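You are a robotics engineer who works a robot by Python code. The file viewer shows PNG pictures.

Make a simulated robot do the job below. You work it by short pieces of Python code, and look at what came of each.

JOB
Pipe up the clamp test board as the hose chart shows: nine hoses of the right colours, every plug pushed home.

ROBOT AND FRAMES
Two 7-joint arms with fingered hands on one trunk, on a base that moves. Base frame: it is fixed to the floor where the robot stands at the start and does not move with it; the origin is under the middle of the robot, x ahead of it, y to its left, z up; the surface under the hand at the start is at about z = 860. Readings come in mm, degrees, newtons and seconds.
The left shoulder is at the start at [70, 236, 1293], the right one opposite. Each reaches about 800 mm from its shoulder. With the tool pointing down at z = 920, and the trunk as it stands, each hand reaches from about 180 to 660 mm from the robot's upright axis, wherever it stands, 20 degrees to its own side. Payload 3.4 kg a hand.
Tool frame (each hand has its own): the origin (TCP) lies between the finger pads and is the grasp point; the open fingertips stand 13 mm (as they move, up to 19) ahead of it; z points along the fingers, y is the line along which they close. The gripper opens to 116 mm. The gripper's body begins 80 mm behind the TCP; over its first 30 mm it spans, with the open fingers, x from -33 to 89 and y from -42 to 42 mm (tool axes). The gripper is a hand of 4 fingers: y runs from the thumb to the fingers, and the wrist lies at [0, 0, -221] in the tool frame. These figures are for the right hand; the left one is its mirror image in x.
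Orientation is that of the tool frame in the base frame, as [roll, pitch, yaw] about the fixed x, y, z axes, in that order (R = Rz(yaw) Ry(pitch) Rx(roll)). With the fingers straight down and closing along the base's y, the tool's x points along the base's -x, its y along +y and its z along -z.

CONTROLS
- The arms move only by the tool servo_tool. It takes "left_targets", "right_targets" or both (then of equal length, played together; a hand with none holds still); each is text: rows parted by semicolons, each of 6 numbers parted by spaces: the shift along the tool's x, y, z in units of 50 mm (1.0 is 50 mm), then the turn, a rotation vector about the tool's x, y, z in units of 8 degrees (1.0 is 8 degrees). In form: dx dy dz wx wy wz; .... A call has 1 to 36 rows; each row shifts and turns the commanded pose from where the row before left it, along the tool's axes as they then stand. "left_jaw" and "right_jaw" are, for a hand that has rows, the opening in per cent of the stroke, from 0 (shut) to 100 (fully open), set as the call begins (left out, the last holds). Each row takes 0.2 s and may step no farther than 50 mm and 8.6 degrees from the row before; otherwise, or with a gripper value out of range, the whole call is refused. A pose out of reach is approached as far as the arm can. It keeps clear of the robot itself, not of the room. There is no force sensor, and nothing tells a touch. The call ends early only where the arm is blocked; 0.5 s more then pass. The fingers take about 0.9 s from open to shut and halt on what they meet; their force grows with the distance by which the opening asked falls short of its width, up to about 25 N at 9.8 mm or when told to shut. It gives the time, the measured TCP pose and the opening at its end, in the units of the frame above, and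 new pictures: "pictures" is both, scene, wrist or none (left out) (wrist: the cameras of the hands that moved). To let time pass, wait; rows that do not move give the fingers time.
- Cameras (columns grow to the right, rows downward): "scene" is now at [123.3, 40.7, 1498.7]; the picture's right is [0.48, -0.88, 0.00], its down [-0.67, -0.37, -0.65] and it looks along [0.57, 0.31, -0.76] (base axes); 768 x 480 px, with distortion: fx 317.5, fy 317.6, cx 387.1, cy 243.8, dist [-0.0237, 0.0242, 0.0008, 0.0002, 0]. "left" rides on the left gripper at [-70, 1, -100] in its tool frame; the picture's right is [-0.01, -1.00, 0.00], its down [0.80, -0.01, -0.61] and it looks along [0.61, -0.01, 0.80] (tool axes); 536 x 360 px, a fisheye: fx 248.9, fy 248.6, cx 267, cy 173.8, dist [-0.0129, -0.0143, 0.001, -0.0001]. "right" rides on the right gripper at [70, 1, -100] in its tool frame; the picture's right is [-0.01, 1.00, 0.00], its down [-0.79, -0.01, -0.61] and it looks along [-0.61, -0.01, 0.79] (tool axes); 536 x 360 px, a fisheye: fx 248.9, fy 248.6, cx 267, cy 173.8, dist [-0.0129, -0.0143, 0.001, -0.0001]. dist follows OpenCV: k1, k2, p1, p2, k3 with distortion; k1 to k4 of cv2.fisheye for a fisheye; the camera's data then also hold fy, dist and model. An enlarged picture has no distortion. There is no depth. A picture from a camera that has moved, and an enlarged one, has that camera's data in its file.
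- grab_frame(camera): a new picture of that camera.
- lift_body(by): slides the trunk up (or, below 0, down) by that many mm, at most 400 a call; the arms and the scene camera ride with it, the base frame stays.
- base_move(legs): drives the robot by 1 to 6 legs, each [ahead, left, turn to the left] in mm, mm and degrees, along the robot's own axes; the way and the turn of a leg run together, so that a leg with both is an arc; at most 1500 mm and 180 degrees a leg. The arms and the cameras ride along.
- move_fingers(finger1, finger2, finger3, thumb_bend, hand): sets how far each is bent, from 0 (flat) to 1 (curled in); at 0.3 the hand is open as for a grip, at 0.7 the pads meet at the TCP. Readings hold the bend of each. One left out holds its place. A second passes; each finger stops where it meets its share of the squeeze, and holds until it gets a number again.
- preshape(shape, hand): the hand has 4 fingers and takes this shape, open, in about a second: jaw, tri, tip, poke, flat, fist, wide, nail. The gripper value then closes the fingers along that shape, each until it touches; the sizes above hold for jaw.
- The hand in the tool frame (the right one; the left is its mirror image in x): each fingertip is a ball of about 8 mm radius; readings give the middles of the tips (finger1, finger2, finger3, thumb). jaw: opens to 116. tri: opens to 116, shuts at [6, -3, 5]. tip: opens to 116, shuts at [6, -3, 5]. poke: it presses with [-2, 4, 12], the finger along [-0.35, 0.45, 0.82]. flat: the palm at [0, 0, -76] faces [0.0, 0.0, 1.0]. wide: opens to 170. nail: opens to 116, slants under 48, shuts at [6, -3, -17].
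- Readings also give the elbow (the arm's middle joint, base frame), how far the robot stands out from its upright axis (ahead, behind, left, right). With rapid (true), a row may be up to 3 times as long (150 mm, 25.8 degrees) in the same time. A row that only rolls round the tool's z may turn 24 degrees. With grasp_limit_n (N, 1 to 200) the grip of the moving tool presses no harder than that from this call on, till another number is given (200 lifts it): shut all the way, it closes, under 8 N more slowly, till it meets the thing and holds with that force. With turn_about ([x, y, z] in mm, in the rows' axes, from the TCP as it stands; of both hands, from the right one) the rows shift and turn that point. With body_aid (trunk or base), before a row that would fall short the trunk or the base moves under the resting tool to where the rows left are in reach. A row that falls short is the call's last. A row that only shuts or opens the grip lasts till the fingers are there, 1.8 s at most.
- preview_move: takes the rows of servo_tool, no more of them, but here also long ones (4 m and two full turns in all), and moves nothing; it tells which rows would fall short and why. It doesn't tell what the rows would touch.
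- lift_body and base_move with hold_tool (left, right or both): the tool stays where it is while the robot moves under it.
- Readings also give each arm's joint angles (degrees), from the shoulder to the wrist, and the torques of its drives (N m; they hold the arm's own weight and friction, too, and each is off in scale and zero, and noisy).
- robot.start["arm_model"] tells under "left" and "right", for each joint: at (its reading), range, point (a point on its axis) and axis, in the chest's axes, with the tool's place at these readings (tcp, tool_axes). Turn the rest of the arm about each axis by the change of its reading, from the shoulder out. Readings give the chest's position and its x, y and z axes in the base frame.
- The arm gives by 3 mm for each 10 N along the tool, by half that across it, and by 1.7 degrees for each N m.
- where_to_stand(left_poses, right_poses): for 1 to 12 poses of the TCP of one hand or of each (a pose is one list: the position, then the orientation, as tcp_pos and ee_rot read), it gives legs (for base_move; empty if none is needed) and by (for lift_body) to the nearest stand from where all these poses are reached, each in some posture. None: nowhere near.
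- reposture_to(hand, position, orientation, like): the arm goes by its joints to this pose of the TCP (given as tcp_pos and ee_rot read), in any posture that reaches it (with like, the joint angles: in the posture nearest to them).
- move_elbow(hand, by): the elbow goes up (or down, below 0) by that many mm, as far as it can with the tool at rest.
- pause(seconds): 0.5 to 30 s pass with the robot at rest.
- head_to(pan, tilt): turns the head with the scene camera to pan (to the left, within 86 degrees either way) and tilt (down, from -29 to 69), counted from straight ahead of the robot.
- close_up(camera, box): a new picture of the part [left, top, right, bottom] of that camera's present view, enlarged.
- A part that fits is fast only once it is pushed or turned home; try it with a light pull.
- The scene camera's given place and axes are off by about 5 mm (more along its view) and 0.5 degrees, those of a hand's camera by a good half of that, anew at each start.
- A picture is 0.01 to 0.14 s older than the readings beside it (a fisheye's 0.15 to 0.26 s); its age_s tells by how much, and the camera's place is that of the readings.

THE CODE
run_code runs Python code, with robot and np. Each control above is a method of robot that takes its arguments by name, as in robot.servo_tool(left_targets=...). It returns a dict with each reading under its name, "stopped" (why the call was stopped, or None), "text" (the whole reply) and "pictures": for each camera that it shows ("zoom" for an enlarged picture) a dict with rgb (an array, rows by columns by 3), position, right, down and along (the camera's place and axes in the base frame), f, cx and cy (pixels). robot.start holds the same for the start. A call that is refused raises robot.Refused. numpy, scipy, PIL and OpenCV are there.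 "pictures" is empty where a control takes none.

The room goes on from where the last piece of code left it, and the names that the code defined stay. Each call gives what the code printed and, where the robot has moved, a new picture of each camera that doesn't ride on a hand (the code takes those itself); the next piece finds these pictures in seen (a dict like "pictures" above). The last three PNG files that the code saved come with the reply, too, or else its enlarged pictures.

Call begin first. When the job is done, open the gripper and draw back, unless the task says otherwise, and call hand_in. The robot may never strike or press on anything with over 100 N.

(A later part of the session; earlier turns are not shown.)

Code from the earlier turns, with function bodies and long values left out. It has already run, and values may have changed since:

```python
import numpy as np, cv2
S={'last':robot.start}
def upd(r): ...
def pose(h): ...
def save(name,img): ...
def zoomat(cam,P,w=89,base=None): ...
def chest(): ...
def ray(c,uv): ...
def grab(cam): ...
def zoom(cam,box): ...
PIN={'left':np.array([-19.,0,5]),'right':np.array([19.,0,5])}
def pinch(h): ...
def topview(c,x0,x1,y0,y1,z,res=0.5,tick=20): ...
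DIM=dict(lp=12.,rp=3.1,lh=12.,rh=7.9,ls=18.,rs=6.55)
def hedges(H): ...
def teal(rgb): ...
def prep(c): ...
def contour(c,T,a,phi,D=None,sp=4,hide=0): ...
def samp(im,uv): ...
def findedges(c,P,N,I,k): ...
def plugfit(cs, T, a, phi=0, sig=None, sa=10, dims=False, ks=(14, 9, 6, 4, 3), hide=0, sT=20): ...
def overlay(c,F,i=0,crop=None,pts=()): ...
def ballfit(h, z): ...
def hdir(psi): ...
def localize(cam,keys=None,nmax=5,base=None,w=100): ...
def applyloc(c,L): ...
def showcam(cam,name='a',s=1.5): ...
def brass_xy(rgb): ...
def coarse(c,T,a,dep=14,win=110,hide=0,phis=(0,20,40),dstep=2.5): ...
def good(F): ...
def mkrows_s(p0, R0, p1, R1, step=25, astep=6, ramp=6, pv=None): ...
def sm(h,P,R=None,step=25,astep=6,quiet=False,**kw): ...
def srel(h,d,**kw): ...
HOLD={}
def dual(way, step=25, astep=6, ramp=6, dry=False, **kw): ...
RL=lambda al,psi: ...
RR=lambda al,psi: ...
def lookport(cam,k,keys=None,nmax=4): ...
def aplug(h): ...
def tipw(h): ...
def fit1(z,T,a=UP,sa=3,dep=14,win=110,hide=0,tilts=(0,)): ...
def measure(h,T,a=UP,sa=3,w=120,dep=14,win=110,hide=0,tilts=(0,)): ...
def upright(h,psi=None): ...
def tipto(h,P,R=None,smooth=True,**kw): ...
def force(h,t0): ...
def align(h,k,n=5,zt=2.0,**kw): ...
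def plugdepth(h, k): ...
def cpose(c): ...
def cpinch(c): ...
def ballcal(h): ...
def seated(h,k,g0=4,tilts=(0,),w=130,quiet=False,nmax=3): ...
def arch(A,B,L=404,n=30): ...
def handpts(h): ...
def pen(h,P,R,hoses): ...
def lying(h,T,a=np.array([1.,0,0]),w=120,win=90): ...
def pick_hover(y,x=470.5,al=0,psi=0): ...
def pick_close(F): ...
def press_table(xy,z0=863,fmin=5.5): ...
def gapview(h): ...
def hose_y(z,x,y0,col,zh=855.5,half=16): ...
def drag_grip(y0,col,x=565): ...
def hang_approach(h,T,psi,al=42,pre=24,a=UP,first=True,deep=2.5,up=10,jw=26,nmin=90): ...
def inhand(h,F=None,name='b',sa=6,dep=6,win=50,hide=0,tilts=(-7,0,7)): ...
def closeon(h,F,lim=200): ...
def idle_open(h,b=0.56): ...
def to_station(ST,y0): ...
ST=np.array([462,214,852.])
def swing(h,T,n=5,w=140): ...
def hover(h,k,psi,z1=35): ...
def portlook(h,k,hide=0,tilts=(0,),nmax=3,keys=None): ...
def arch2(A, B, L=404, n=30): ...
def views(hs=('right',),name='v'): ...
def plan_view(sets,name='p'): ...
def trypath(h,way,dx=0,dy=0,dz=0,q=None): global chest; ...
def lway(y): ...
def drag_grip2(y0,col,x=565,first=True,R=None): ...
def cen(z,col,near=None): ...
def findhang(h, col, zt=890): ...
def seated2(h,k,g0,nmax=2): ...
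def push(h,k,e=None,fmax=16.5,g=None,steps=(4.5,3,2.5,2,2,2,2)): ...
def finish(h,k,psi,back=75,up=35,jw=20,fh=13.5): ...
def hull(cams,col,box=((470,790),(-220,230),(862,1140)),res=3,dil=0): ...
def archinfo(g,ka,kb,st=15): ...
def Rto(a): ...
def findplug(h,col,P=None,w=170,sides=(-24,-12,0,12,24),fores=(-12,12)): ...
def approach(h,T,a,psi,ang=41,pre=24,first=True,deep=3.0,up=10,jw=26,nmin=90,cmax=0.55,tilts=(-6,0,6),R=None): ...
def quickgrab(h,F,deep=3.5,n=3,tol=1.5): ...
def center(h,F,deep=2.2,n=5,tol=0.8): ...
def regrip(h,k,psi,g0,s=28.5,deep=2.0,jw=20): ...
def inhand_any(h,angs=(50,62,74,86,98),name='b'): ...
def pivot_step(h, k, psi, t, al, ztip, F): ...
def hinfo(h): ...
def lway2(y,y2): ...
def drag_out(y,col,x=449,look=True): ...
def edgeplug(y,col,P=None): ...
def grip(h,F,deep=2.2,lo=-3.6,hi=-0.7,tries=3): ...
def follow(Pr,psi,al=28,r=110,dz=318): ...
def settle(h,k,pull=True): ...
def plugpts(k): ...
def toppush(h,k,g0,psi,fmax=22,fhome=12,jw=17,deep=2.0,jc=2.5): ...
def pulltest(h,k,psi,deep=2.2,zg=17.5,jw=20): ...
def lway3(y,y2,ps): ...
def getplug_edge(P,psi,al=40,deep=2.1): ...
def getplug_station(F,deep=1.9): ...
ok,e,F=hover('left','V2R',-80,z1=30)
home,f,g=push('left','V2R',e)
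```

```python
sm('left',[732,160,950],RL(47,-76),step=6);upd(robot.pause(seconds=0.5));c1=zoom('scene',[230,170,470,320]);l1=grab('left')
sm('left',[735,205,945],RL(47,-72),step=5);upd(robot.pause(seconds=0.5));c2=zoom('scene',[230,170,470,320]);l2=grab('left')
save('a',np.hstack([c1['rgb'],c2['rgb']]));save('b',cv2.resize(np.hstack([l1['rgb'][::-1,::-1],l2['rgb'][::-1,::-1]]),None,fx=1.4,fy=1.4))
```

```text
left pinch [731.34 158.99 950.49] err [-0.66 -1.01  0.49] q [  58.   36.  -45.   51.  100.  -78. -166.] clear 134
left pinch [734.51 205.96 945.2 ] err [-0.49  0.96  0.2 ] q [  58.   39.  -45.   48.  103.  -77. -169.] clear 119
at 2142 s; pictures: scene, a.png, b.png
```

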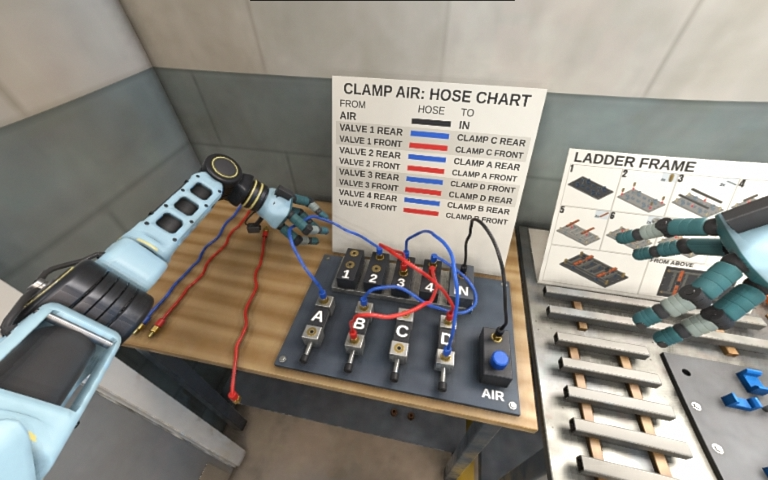

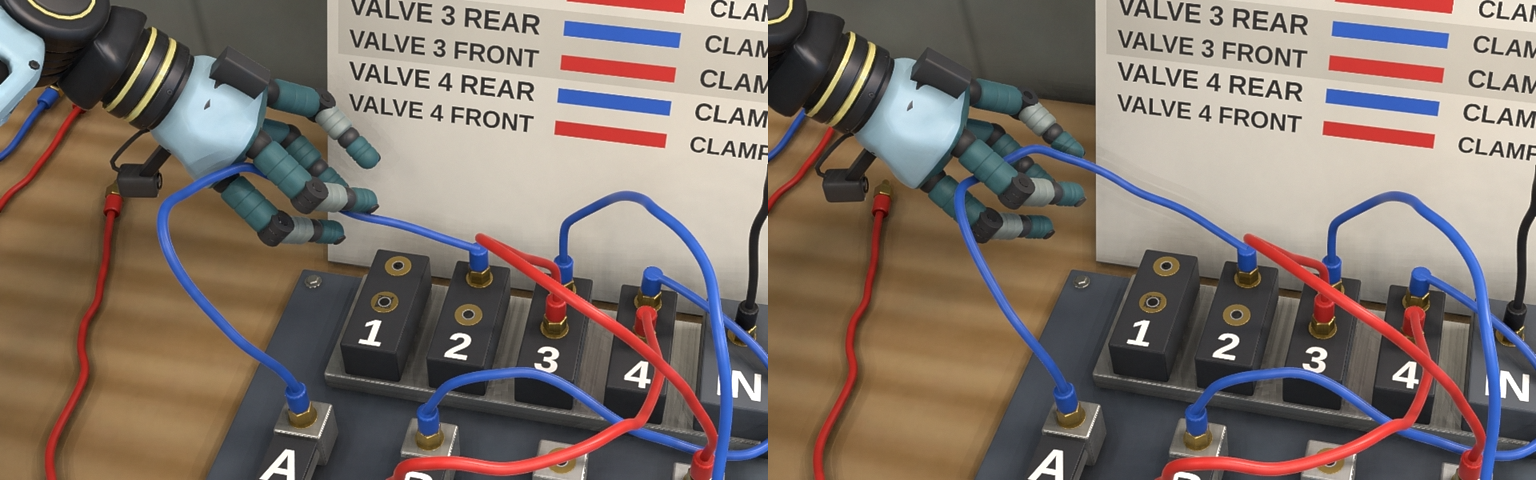

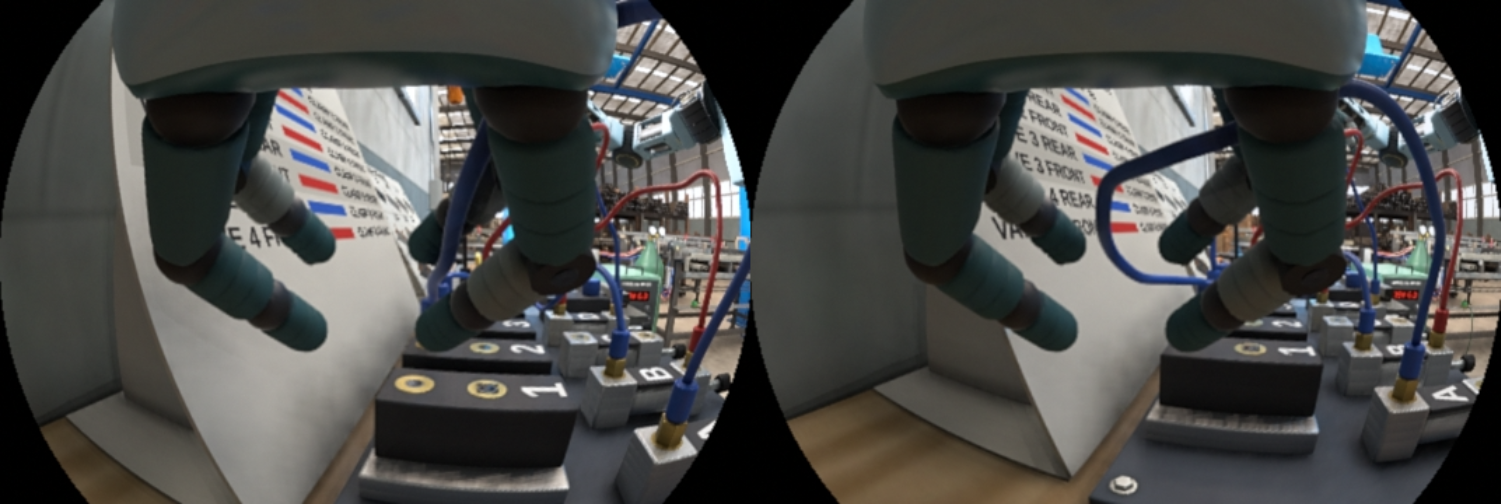

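```python
sm('left',[730,212,905],RL(45,-68),step=5,left_jaw=36);upd(robot.pause(seconds=0.5));c1=zoom('scene',[230,170,470,320]);l1=grab('left')
R=pose('left')[1];srel('left',-45*R[:,2],step=5);upd(robot.pause(seconds=0.5));c2=zoom('scene',[230,170,470,320]);l2=grab('left')
save('a',np.hstack([c1['rgb'],c2['rgb']]));save('b',cv2.resize(np.hstack([l1['rgb'][::-1,::-1],l2['rgb'][::-1,::-1]]),None,fx=1.4,fy=1.4))
```

```text
left pinch [728.97 210.6  904.27] err [-1.03 -1.4  -0.73] q [  53.   39.  -45.   50.  101.  -71. -167.] clear 115
left pinch [717.07 240.9  935.87] err [ 0.08  1.02 -0.27] q [  53.   45.  -43.   54.  102.  -75. -166.] clear 90
at 2150 s; pictures: scene, a.png, b.png
```

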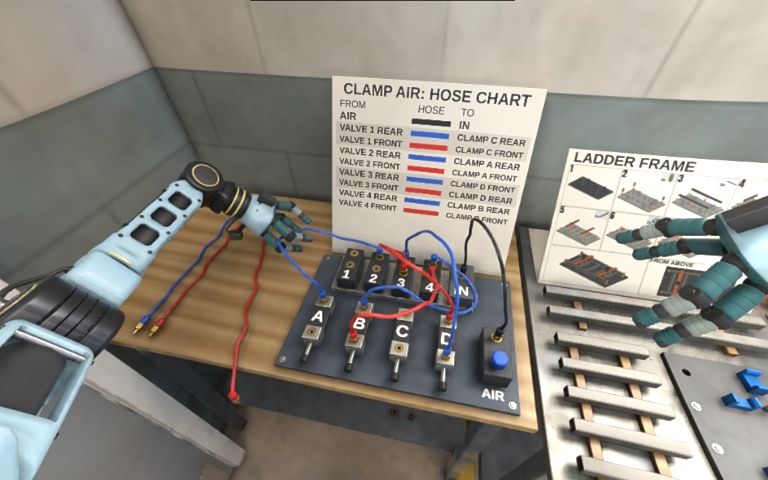

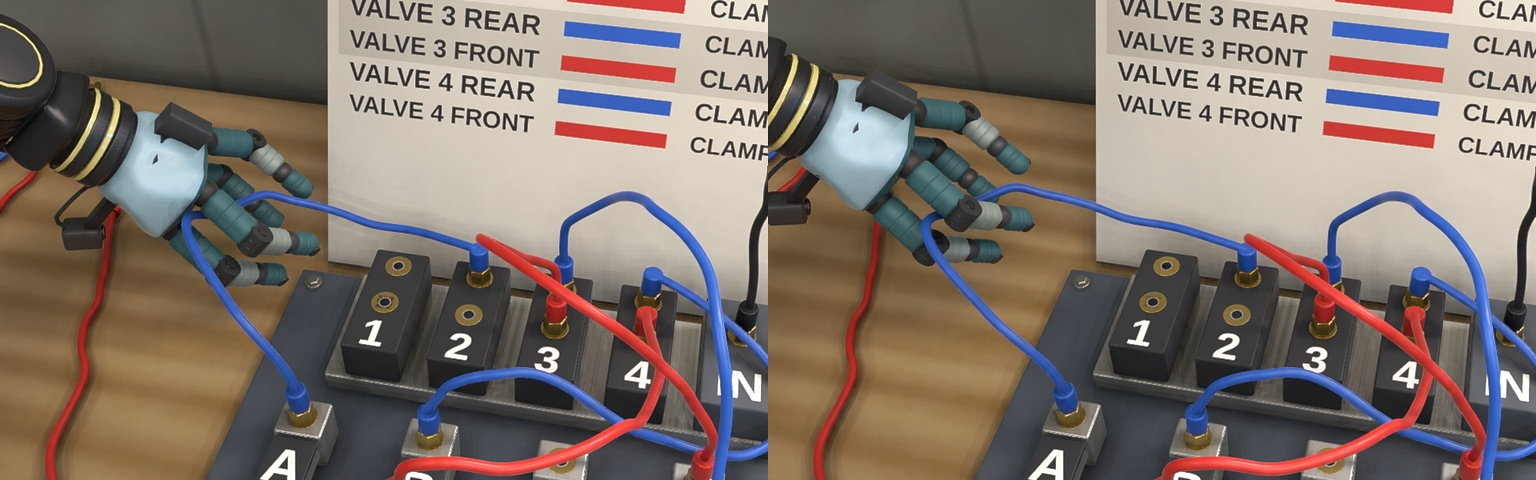

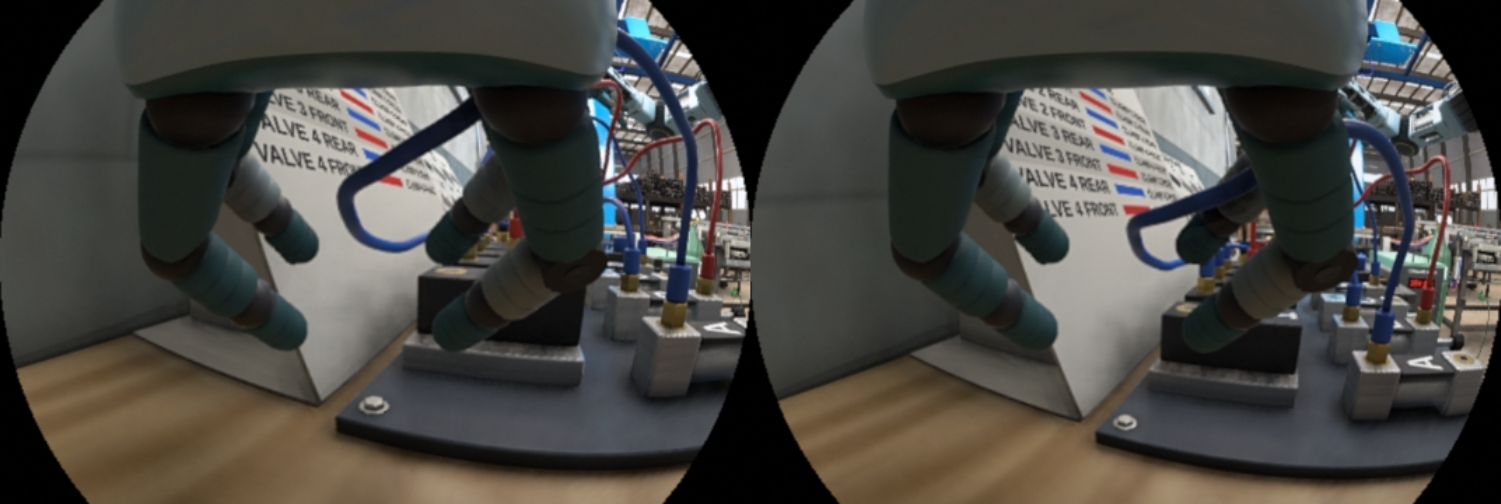

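```python
srel('left',-30*R[:,2],step=5);upd(robot.pause(seconds=0.5));c1=zoom('scene',[230,170,470,320]);l1=grab('left')
srel('left',-25*R[:,2]+[0,8,-8],step=5);upd(robot.pause(seconds=1.0));c2=zoom('scene',[230,170,470,320]);l2=grab('left')
save('a',np.hstack([c1['rgb'],c2['rgb']]));save('b',cv2.resize(np.hstack([l1['rgb'][::-1,::-1],l2['rgb'][::-1,::-1]]),None,fx=1.4,fy=1.4))
```

```text
left pinch [709.43 261.98 957.66] err [0.51 1.5  0.55] q [  53.   48.  -42.   57.  103.  -77. -165.] clear 78
left pinch [703.66 284.4  967.17] err [ 0.71 -1.92 -0.41] q [  54.   50.  -40.   55.  104.  -80. -167.] clear 71
at 2157 s; pictures: scene, a.png, b.png
```

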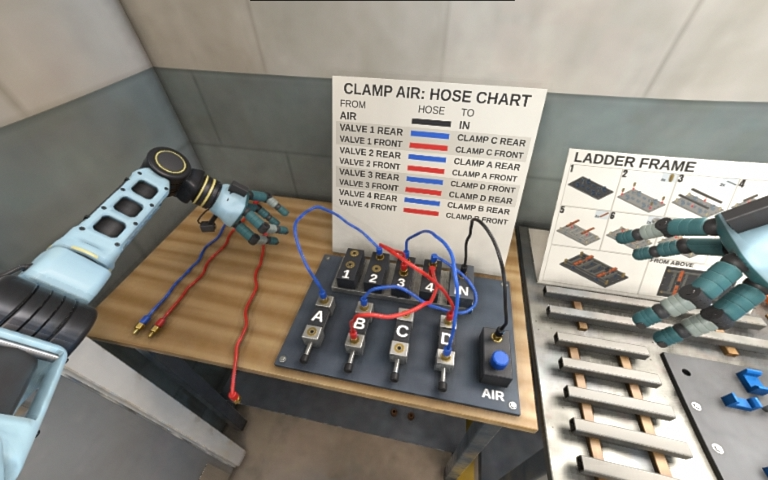

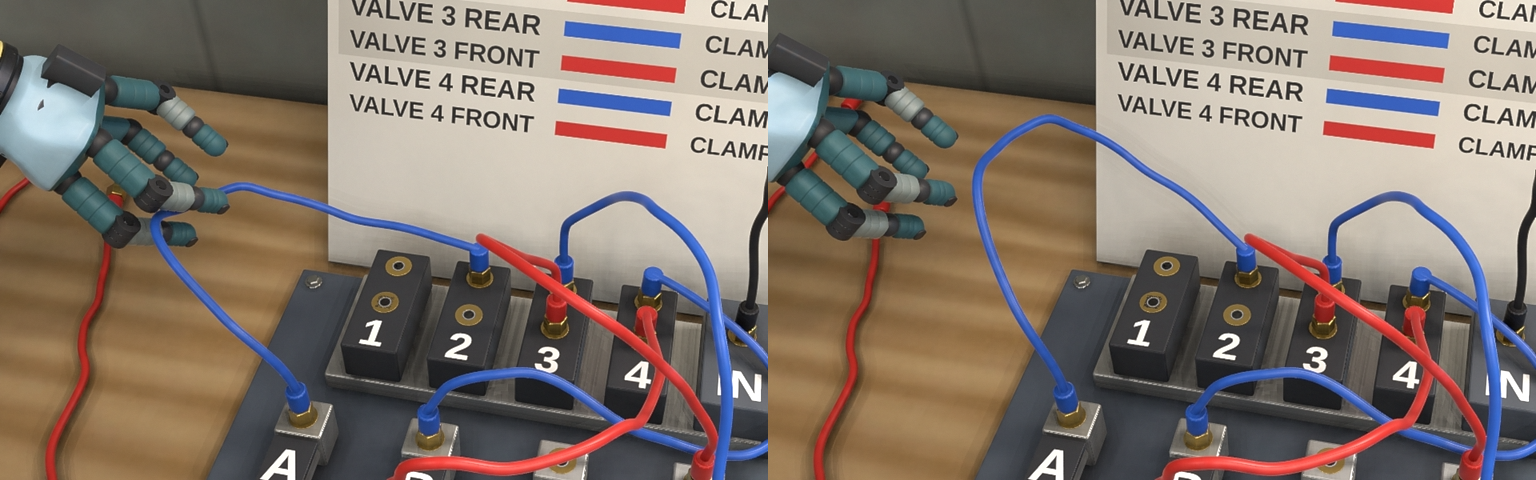

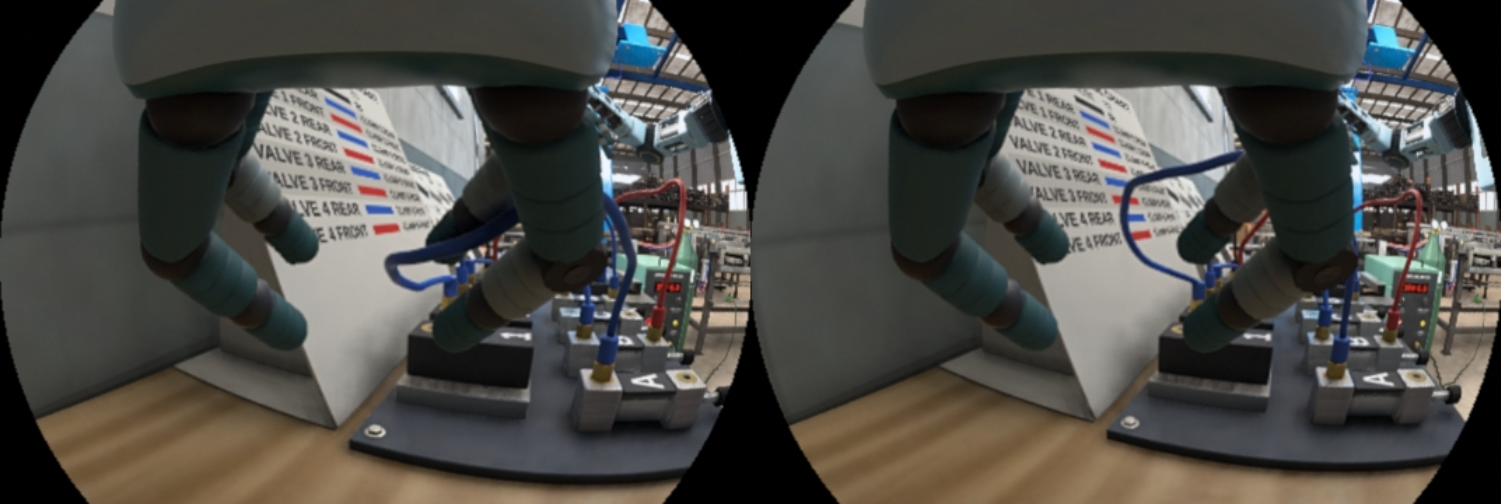

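```python
cs=c2;cl=zoomat('left',[680,160,990],w=260)
sm('left',[690,300,1040],RL(35,-35),step=12);upd(robot.pause(seconds=0.5));cl2=grab('left');cs=zoom('scene',[230,170,470,320])
cr=zoomat('right',[680,160,990],w=120)
g=hull([cs,cr],'blue',box=((570,790),(40,270),(915,1100)),res=2.5);print(len(g))
from scipy.cluster.vq import kmeans2
cc,lab=kmeans2(g,24,minit='++',seed=1);print(np.round(cc[np.argsort(cc[:,0])]))
plan_view([g]);save('r',cr['rgb'][::-1,::-1]);save('l',cv2.resize(cl2['rgb'][::-1,::-1],None,fx=1.5,fy=1.5))
```

```text
left pinch [ 689.42  300.26 1039.93] err [-0.58  0.26 -0.07] q [  56.   66.  -45.   86.   89.  -70. -112.] clear 25
6115
[[ 577.   47.  965.]
 [ 589.  143.  938.]
 [ 607.   49.  929.]
 [ 614.  173.  978.]
 [ 632.   63. 1067.]
 [ 653.  203.  965.]
 [ 665.  202. 1034.]
 [ 666.   61. 1022.]
 [ 672.  106. 1053.]
 [ 689.  227.  961.]
 [ 708.  113. 1015.]
 [ 715.  152. 1035.]
 [ 720.   54.  935.]
 [ 723.  196. 1027.]
 [ 728.  246.  965.]
 [ 735.   83.  956.]
 [ 743.  170. 1013.]
 [ 745.  114.  972.]
 [ 752.  140.  983.]
 [ 758.  205. 1002.]
 [ 761.  240.  974.]
 [ 765.   90.  926.]
 [ 775.  154.  966.]
 [ 779.  129.  942.]]
at 2161 s; pictures: scene, p.png, r.png, l.png
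```

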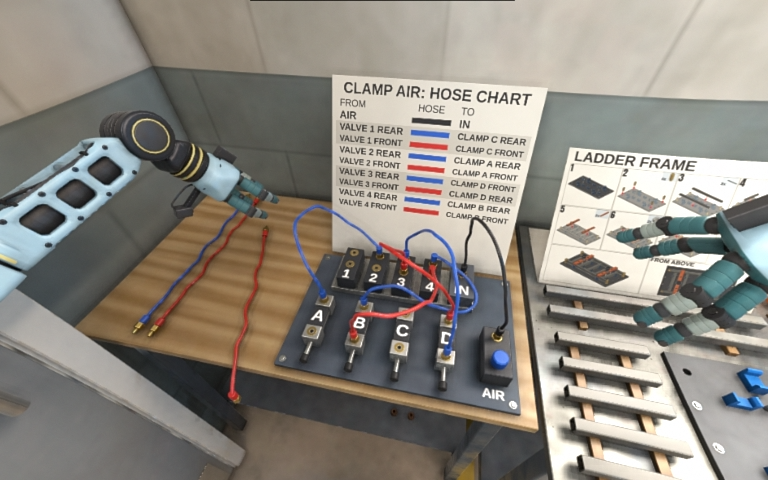

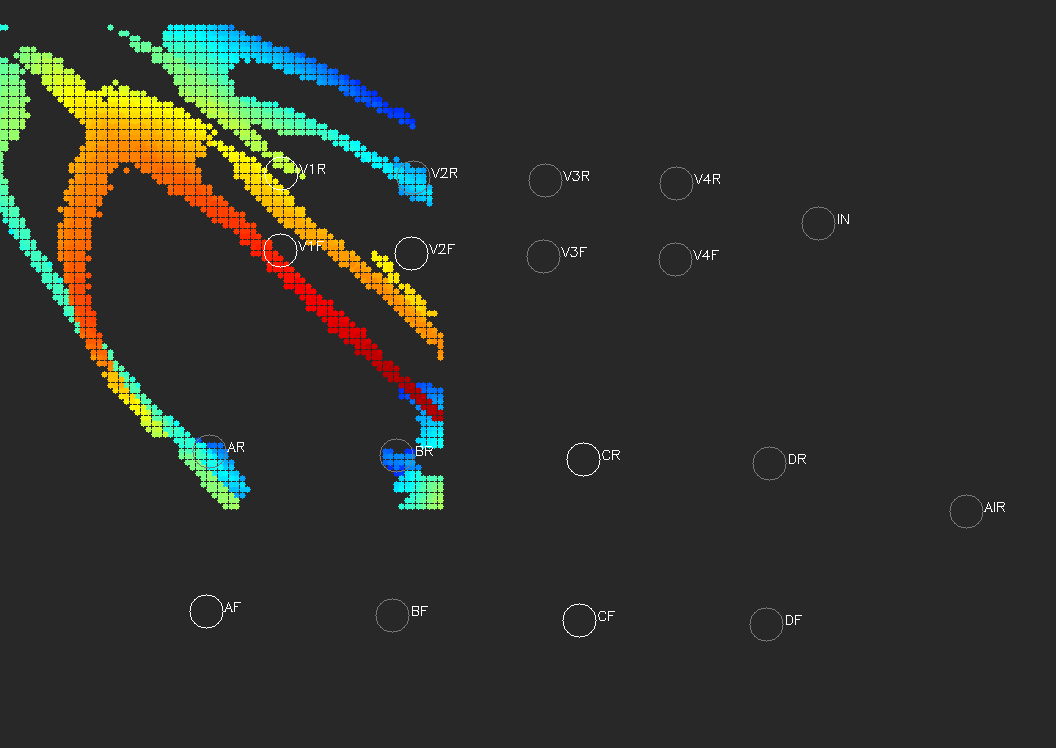

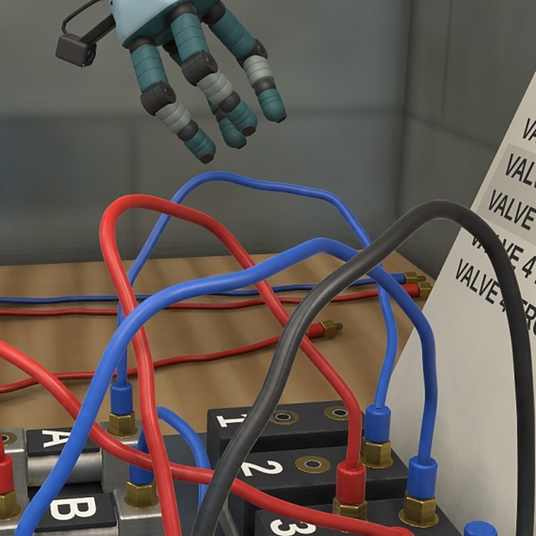

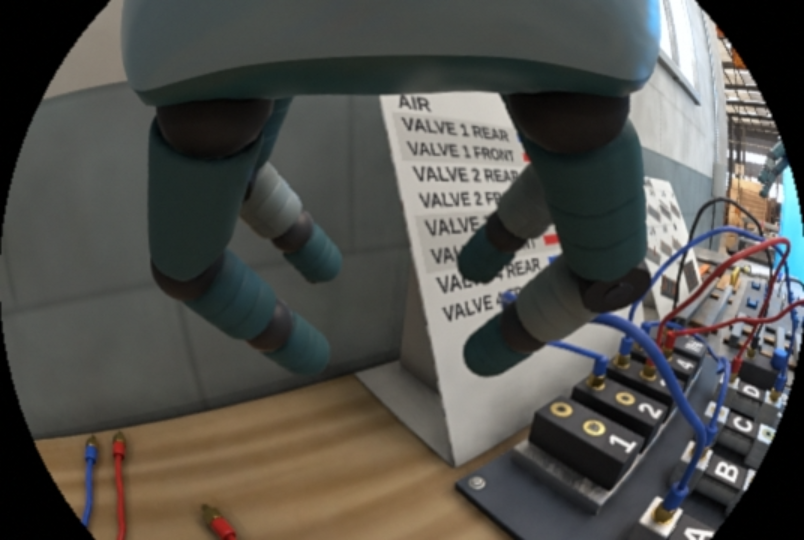

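```python
BLUE6=np.array([[719,52,941],[735,83,956],[745,114,972],[748,145,990],[745,172,1012],[720,197,1028],[690,205,1033],[660,203,1034],[635,190,1015],[614,173,982],[598,150,945]],float)
r=upd(robot.base_move(legs=[[-90,0,0]]));print(r['chest position'],pinch('left'),pinch('right'))
sm('left',[470,290,950],RL(30,10),step=20,left_jaw=26)
sm('left',[392,272,885],RL(26,14),step=12);upd(robot.pause(seconds=0.7))
z=zoomat('left',[392,268,815],w=190);save('b',z['rgb'][::-1,::-1]);uv,d=cen(z,'red');X=z['position']+ray(z,uv)[0]*DIM['rs']*z['f']/d;print(X)
im,raw,xs,ys=topview(z,400,446,240,310,845,0.5);print([ (x,hose_y(z,x,275,'red',zh=zz,half=30)) for x,zz in ((415,846),(440,855),(460,855.5))])
```

```text
[20.6, -69.4, 1233.5] [ 600.34  299.55 1040.17] [ 443.34 -327.11 1123.29]
left pinch [470.63 289.93 949.63] err [ 0.63 -0.07 -0.37] q [ 38.  87. -52. 126.  54. -62. -32.] clear 59
left pinch [392.58 272.68 885.03] err [0.58 0.68 0.03] q [ 29.  91. -60. 135.  40. -58. -15.] clear 57
[391.73 265.72 844.44]
[(415, np.float64(272.25)), (440, np.float64(279.25)), (460, np.float64(285.375))]
at 2170 s; pictures: scene, b.png
```

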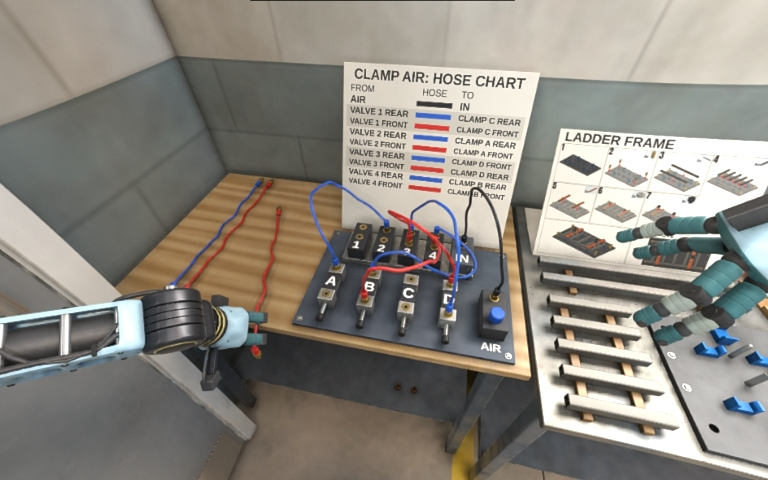

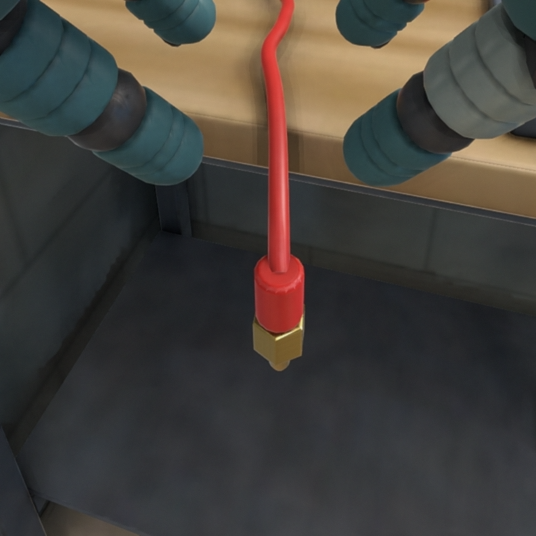

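```python
ok,F=getplug_edge([399,268,798],13,al=38);print(ok,np.round(S['last']['left_joint angles']))
if ok: idle_open('left');upd(robot.pause(seconds=0.5));z,F=inhand('left')
```

```text
[401.85 268.41 801.34] [-0.01 -0.    1.  ] 0.06893123194473287 93
left pinch [376.13 262.94 862.39] err [-0.38  0.38 -0.95] q [ 22.  92. -66. 139.  16. -56.   1.] clear 56
left pinch [385.65 263.72 834.71] err [-0.61 -1.09  2.87] q [ 19.  86. -69. 134.   4. -55.   6.] clear 59
[400.51 270.24 798.53] [-0.02 -0.    1.  ] 0.12202991765489546 186
ahead,left,up [14.5   4.71 -8.96] side 0.2 [400.56 270.25 798.49] cost 0.10 164
ahead,left,up [-1.72 -1.13  0.69] side 0.5 [400.3  268.87 799.94] cost 0.17 189
left in hand: angle 49.7 side 0.7 s 28.4 out -2.0 lat 2.9 cost 0.22 168
True [ 20.  84. -68. 129.   6. -52.   4.]
left in hand: angle 49.8 side 0.0 s 28.6 out -1.6 lat 2.8 cost 0.25 166
at 2182 s; pictures: scene, a.png, b.png
```

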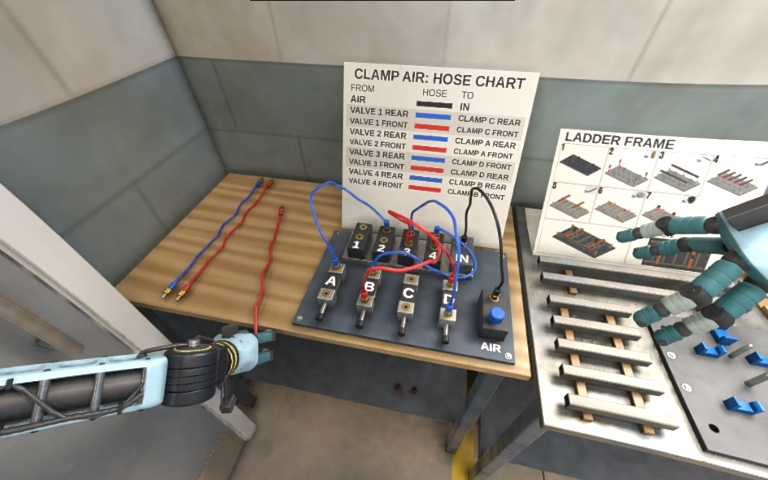

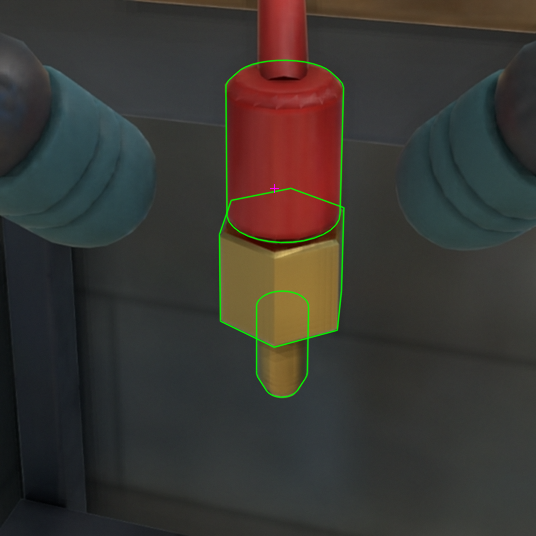

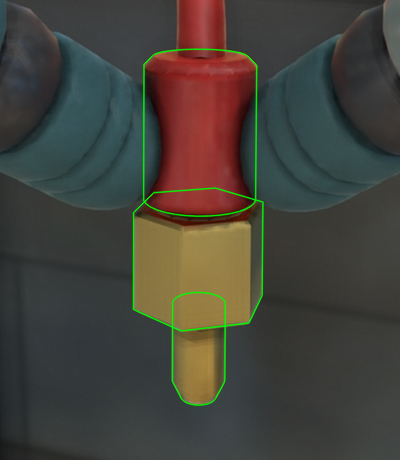

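```python
dual([([403,270,885],RL(38,10),None,None),([485,300,1000],RL(35,0),None,None),([570,330,1160],RL(35,-10),None,None),([590,340,1290],RL(35,-15),None,None),([590,338,1330],RL(36,-18),None,None)],step=15)
sm('left',[462,208,1326],RL(38,-30),step=10)
sm('right',[425,-100,1075],RR(38,48),step=25,right_jaw=30)
sm('right',[415,60,1040],RR(38,48),step=25)
sm('right',ST+[0,0,85]-62*hdir(48),RR(38,48),step=20);upd(robot.pause(seconds=1.0))
z,F=inhand('left',name='c')
z,F=findplug('right','red',P=np.r_[480,200,920],sides=(-12,0,12));save('a',overlay(z,F))
if F['cost']<0.4 and F['a'][2]>0.99 and np.linalg.norm(F['T']-[478,200,895])<30: ok,F=getplug_station(F)
```

```text
max span 712 rows 43
L [ 589.26  334.55 1331.23] [-0.74 -3.45  1.23] [ 100.   48.  -40.   64.   71. -107.  -98.] clear 78 
R [ 443.74 -327.31 1122.99] [0.2 0.1 0. ] [ 60.  79. -42. 113. -63.  84.  45.]
left pinch [ 460.56  208.24 1325.35] err [-1.44  0.24 -0.65] q [  94.   63.  -38.  106.   98. -106.  -74.] clear 59
right pinch [ 425.7  -102.36 1074.58] err [ 0.7  -2.36 -0.42] q [  67.   44.  -62.  135. -116.   79.  126.] 
right pinch [ 414.06   62.45 1041.78] err [-0.94  2.45  1.78] q [  70.   10.  -76.  114. -134.   82.  139.] 
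right pinch [420.05 166.8  936.02] err [-0.47 -1.13 -0.98] q [  62.  -10.  -87.   85. -146.   69.  139.] 
left in hand: angle 50.9 side -0.0 s 29.1 out -1.7 lat 2.7 cost 0.13 153
plug [471.26 191.66 892.37] [-0.01 -0.01  1.  ] 0.15 75
  2210.2 [471.16 191.64 892.4 ] 0.04 92
  2210.9 [471.18 191.65 892.37] 0.04 92
  2212.0 [471.18 191.63 892.36] 0.04 92
[471.17 191.64 892.38] [0.01 0.01 0.02]
right pinch [461.47 180.58 922.66] err [1.01 0.83 0.79] q [  63.  -13.  -86.   73. -143.   61.  133.] 
ahead,left,up [15.19 -0.39 -3.84] side 0.0 [470.88 190.61 891.89] cost 0.04 173
ahead,left,up [-1.71 -0.26  0.07] side -0.0 [472.05 190.82 892.38] cost 0.04 195
right in hand: angle 37.7 side 1.1 s 25.3 out -2.2 lat 1.2 cost 0.14 160
True
at 2222 s; pictures: scene, c.png, a.png, b.png
```

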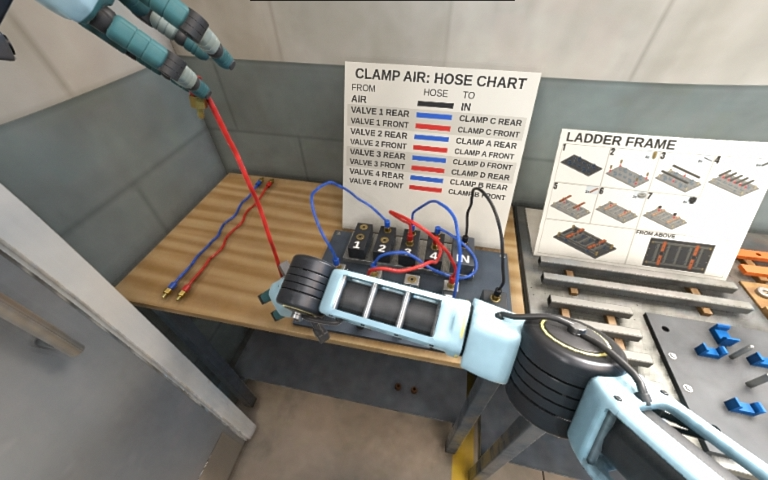

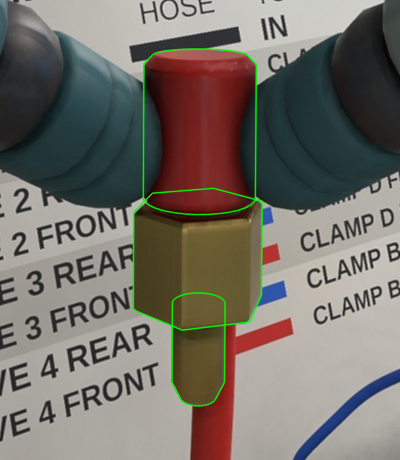

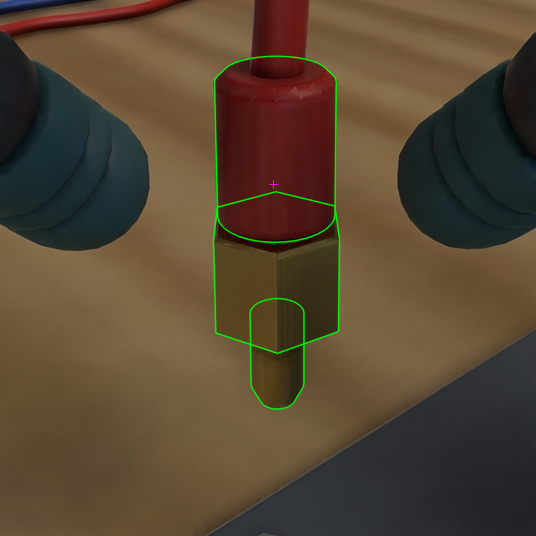

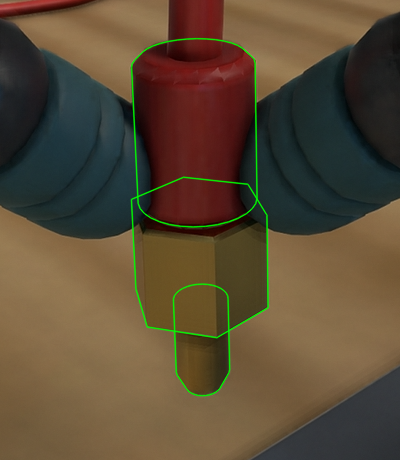

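```python
cp,cR=chest()
for psi in (18,24,30): print(psi,end='');trypath('right',[([522,146,911],RR(38,psi))])
dual([([468,195,1335],RL(40,-35),[474,188,960],RR(38,42)),([535,150,1295],RL(42,-45),[522,146,955],RR(38,24))],step=10)
ok,e,F=hover('right','AF',24,z1=25);print(ok,e,np.round(S['last']['right_joint angles']),hinfo('right'));showcam('right','r')
```

```text
18   [522 146 911] [  63.  -21.  -85.   56. -153.   69.  156.] 0.0  [ 308. -181. 1126.]
24   [522 146 911] [  63.  -18.  -85.   59. -151.   67.  150.] 0.0  [ 314. -193. 1123.]
30   [522 146 911] [  63.  -16.  -85.   62. -148.   64.  144.] 0.0  [ 318. -205. 1121.]
max span 407 rows 19
L [ 533.07  150.46 1295.07] [-1.93  0.46  0.07] [ 89.  52. -42.  97.  95. -95. -89.] clear 65 
R [520.77 147.54 955.46] [-1.23  1.54  0.46] [  67.  -17.  -82.   65. -149.   73.  150.]
right pinch [524.12 145.77 945.4 ] err [-0.3  -0.28 -0.83] q [  66.  -16.  -82.   65. -149.   70.  149.] 
right in hand: angle 40.9 side 0.9 s 25.6 out -1.9 lat 1.7 cost 0.21 159
right pinch [526.35 144.57 929.68] err [ 2.   -0.95  1.23] q [  64.  -15.  -84.   66. -153.   68.  152.] 
tip-port [ 2.49 -0.18  6.68] axis [-0.02 -0.    1.  ] cost 0.15 141 ['AF', 'CR'] res 0.00
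tip-port [-0.45 -0.95  1.91] axis [-0.    0.01  1.  ] cost 0.19 143 ['AF', 'CR'] res 0.00
tip-port [0.28 0.07 2.21] axis [-0.  0.  1.] cost 0.24 143 ['AF', 'CR'] res 0.00
True [0.28 0.07 2.21] [  63.  -15.  -85.   66. -154.   68.  153.] angle 40.9 s 25.5 out -2.3 lat 1.5
at 2236 s; pictures: scene, a.png, r.png
```

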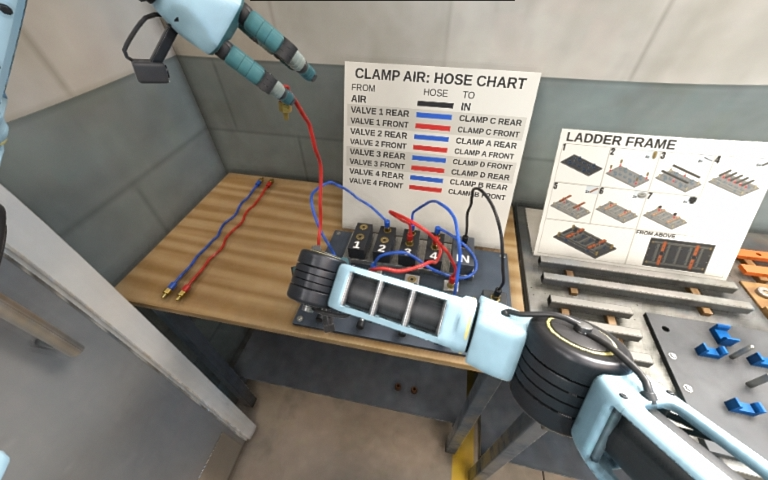

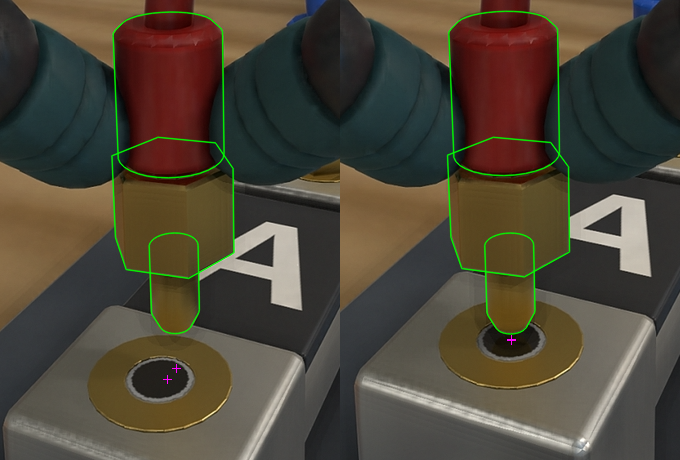

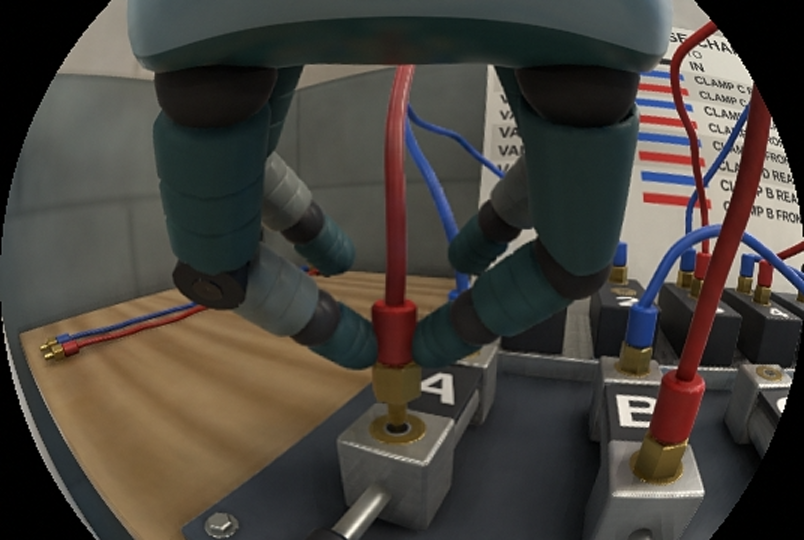

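```python
home,f,g=push('right','AF',e);print(home,f,g)
if home and finish('right','AF',24,back=0,jw=22):
    srel('right',-80*hdir(12)+[0,0,50],step=10);showcam('right','r')
```

```text
down 7.2 gap 7.7 s 25.3 foot [-0.4  -0.16] axis [-0.02  0.  ] pinch [ 1.72 -0.43] force [-1.19 -1.23  5.07] cost 0.19 111
down 4.5 gap 5.8 s 24.9 foot [-0.37  0.84] axis [-0.03  0.  ] pinch [1.73 0.52] force [-1.31 -1.85  8.03] cost 0.17 115
down 3.0 gap 2.6 s 25.1 foot [-0.93  0.71] axis [-0.03  0.01] pinch [1.2  0.54] force [-1.9  -2.54 12.55] cost 0.19 113
down 2.5 gap 0.2 s 25.2 foot [-1.   -0.08] axis [-0.02  0.01] pinch [ 1.06 -0.02] force [-1.37 -1.4   9.44] cost 0.18 113
True [-1.37 -1.4   9.44] 0.15013053273673904
  press 11.2 pinch z 13.8 gap 1.1
  press 14.2 pinch z 11.7 gap -1.7
pressed 14.2
AF gap 0.8 foot [0.07 0.41 0.7 ] axis [0.01 0.01 1.  ] cost 0.20 115 [] pinch [ 3.08  0.38 15.73]
pull -5.2
held True
AF gap 0.1 foot [-1.17 -0.6   0.83] axis [-0.01  0.    1.  ] cost 0.14 155 [] pinch [ 1.32 -0.76 14.45]
right pinch [443.75 129.29 961.11] err [-0.55  0.43  0.1 ] q [  63.   -9.  -86.   89. -156.   84.  162.]
at 2252 s; pictures: scene, a.png, b.png, r.png
```

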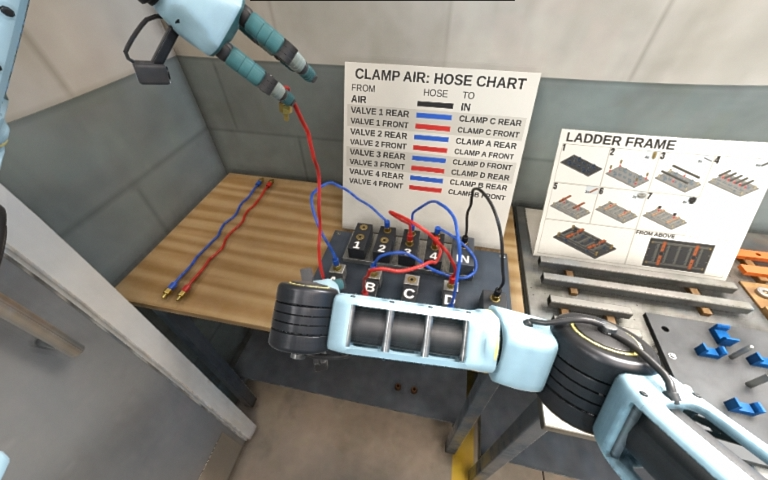

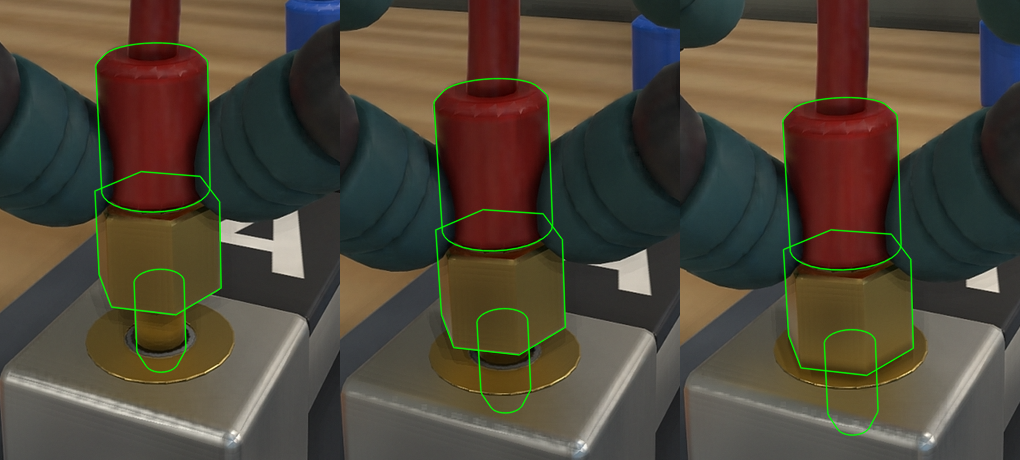

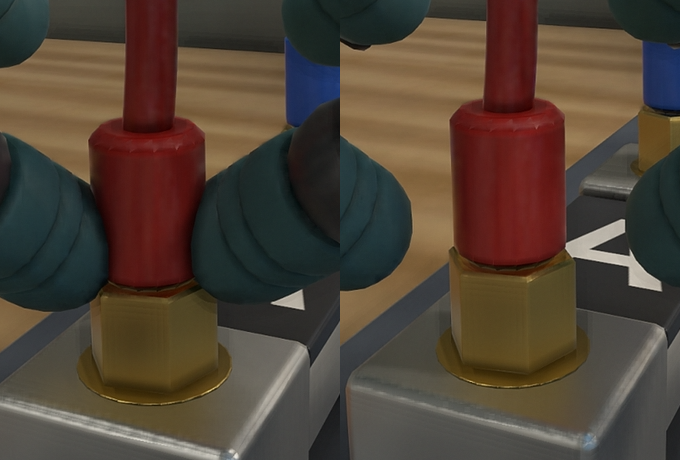

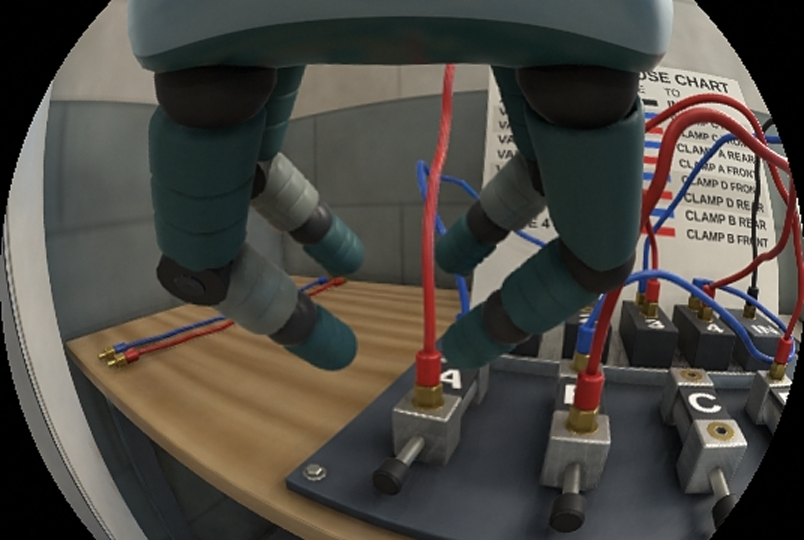

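```python
import inspect
print(pinch('left'),pinch('right'),HOLD,PIN)
```

```text
[ 534.67  149.76 1294.57] [443.75 129.29 961.11] {'right': (array([35.55,  0.05, 21.93]), array([-0.65,  0.02, -0.76])), 'left': (array([-41.92,   0.76,  21.72]), array([ 0.78, -0.  , -0.63]))} {'left': array([-18.3,  -1.9,   4.7]), 'right': array([17.1, -1. ,  4.1])}
at 2252 s; pictures: none, as the robot has not moved
```

```python
views(('left','right'));save('s',cv2.resize(grab('scene')['rgb'],None,fx=1.6,fy=1.6,interpolation=cv2.INTER_CUBIC))
```

```text
at 2252 s; pictures: v.png, s.png
```

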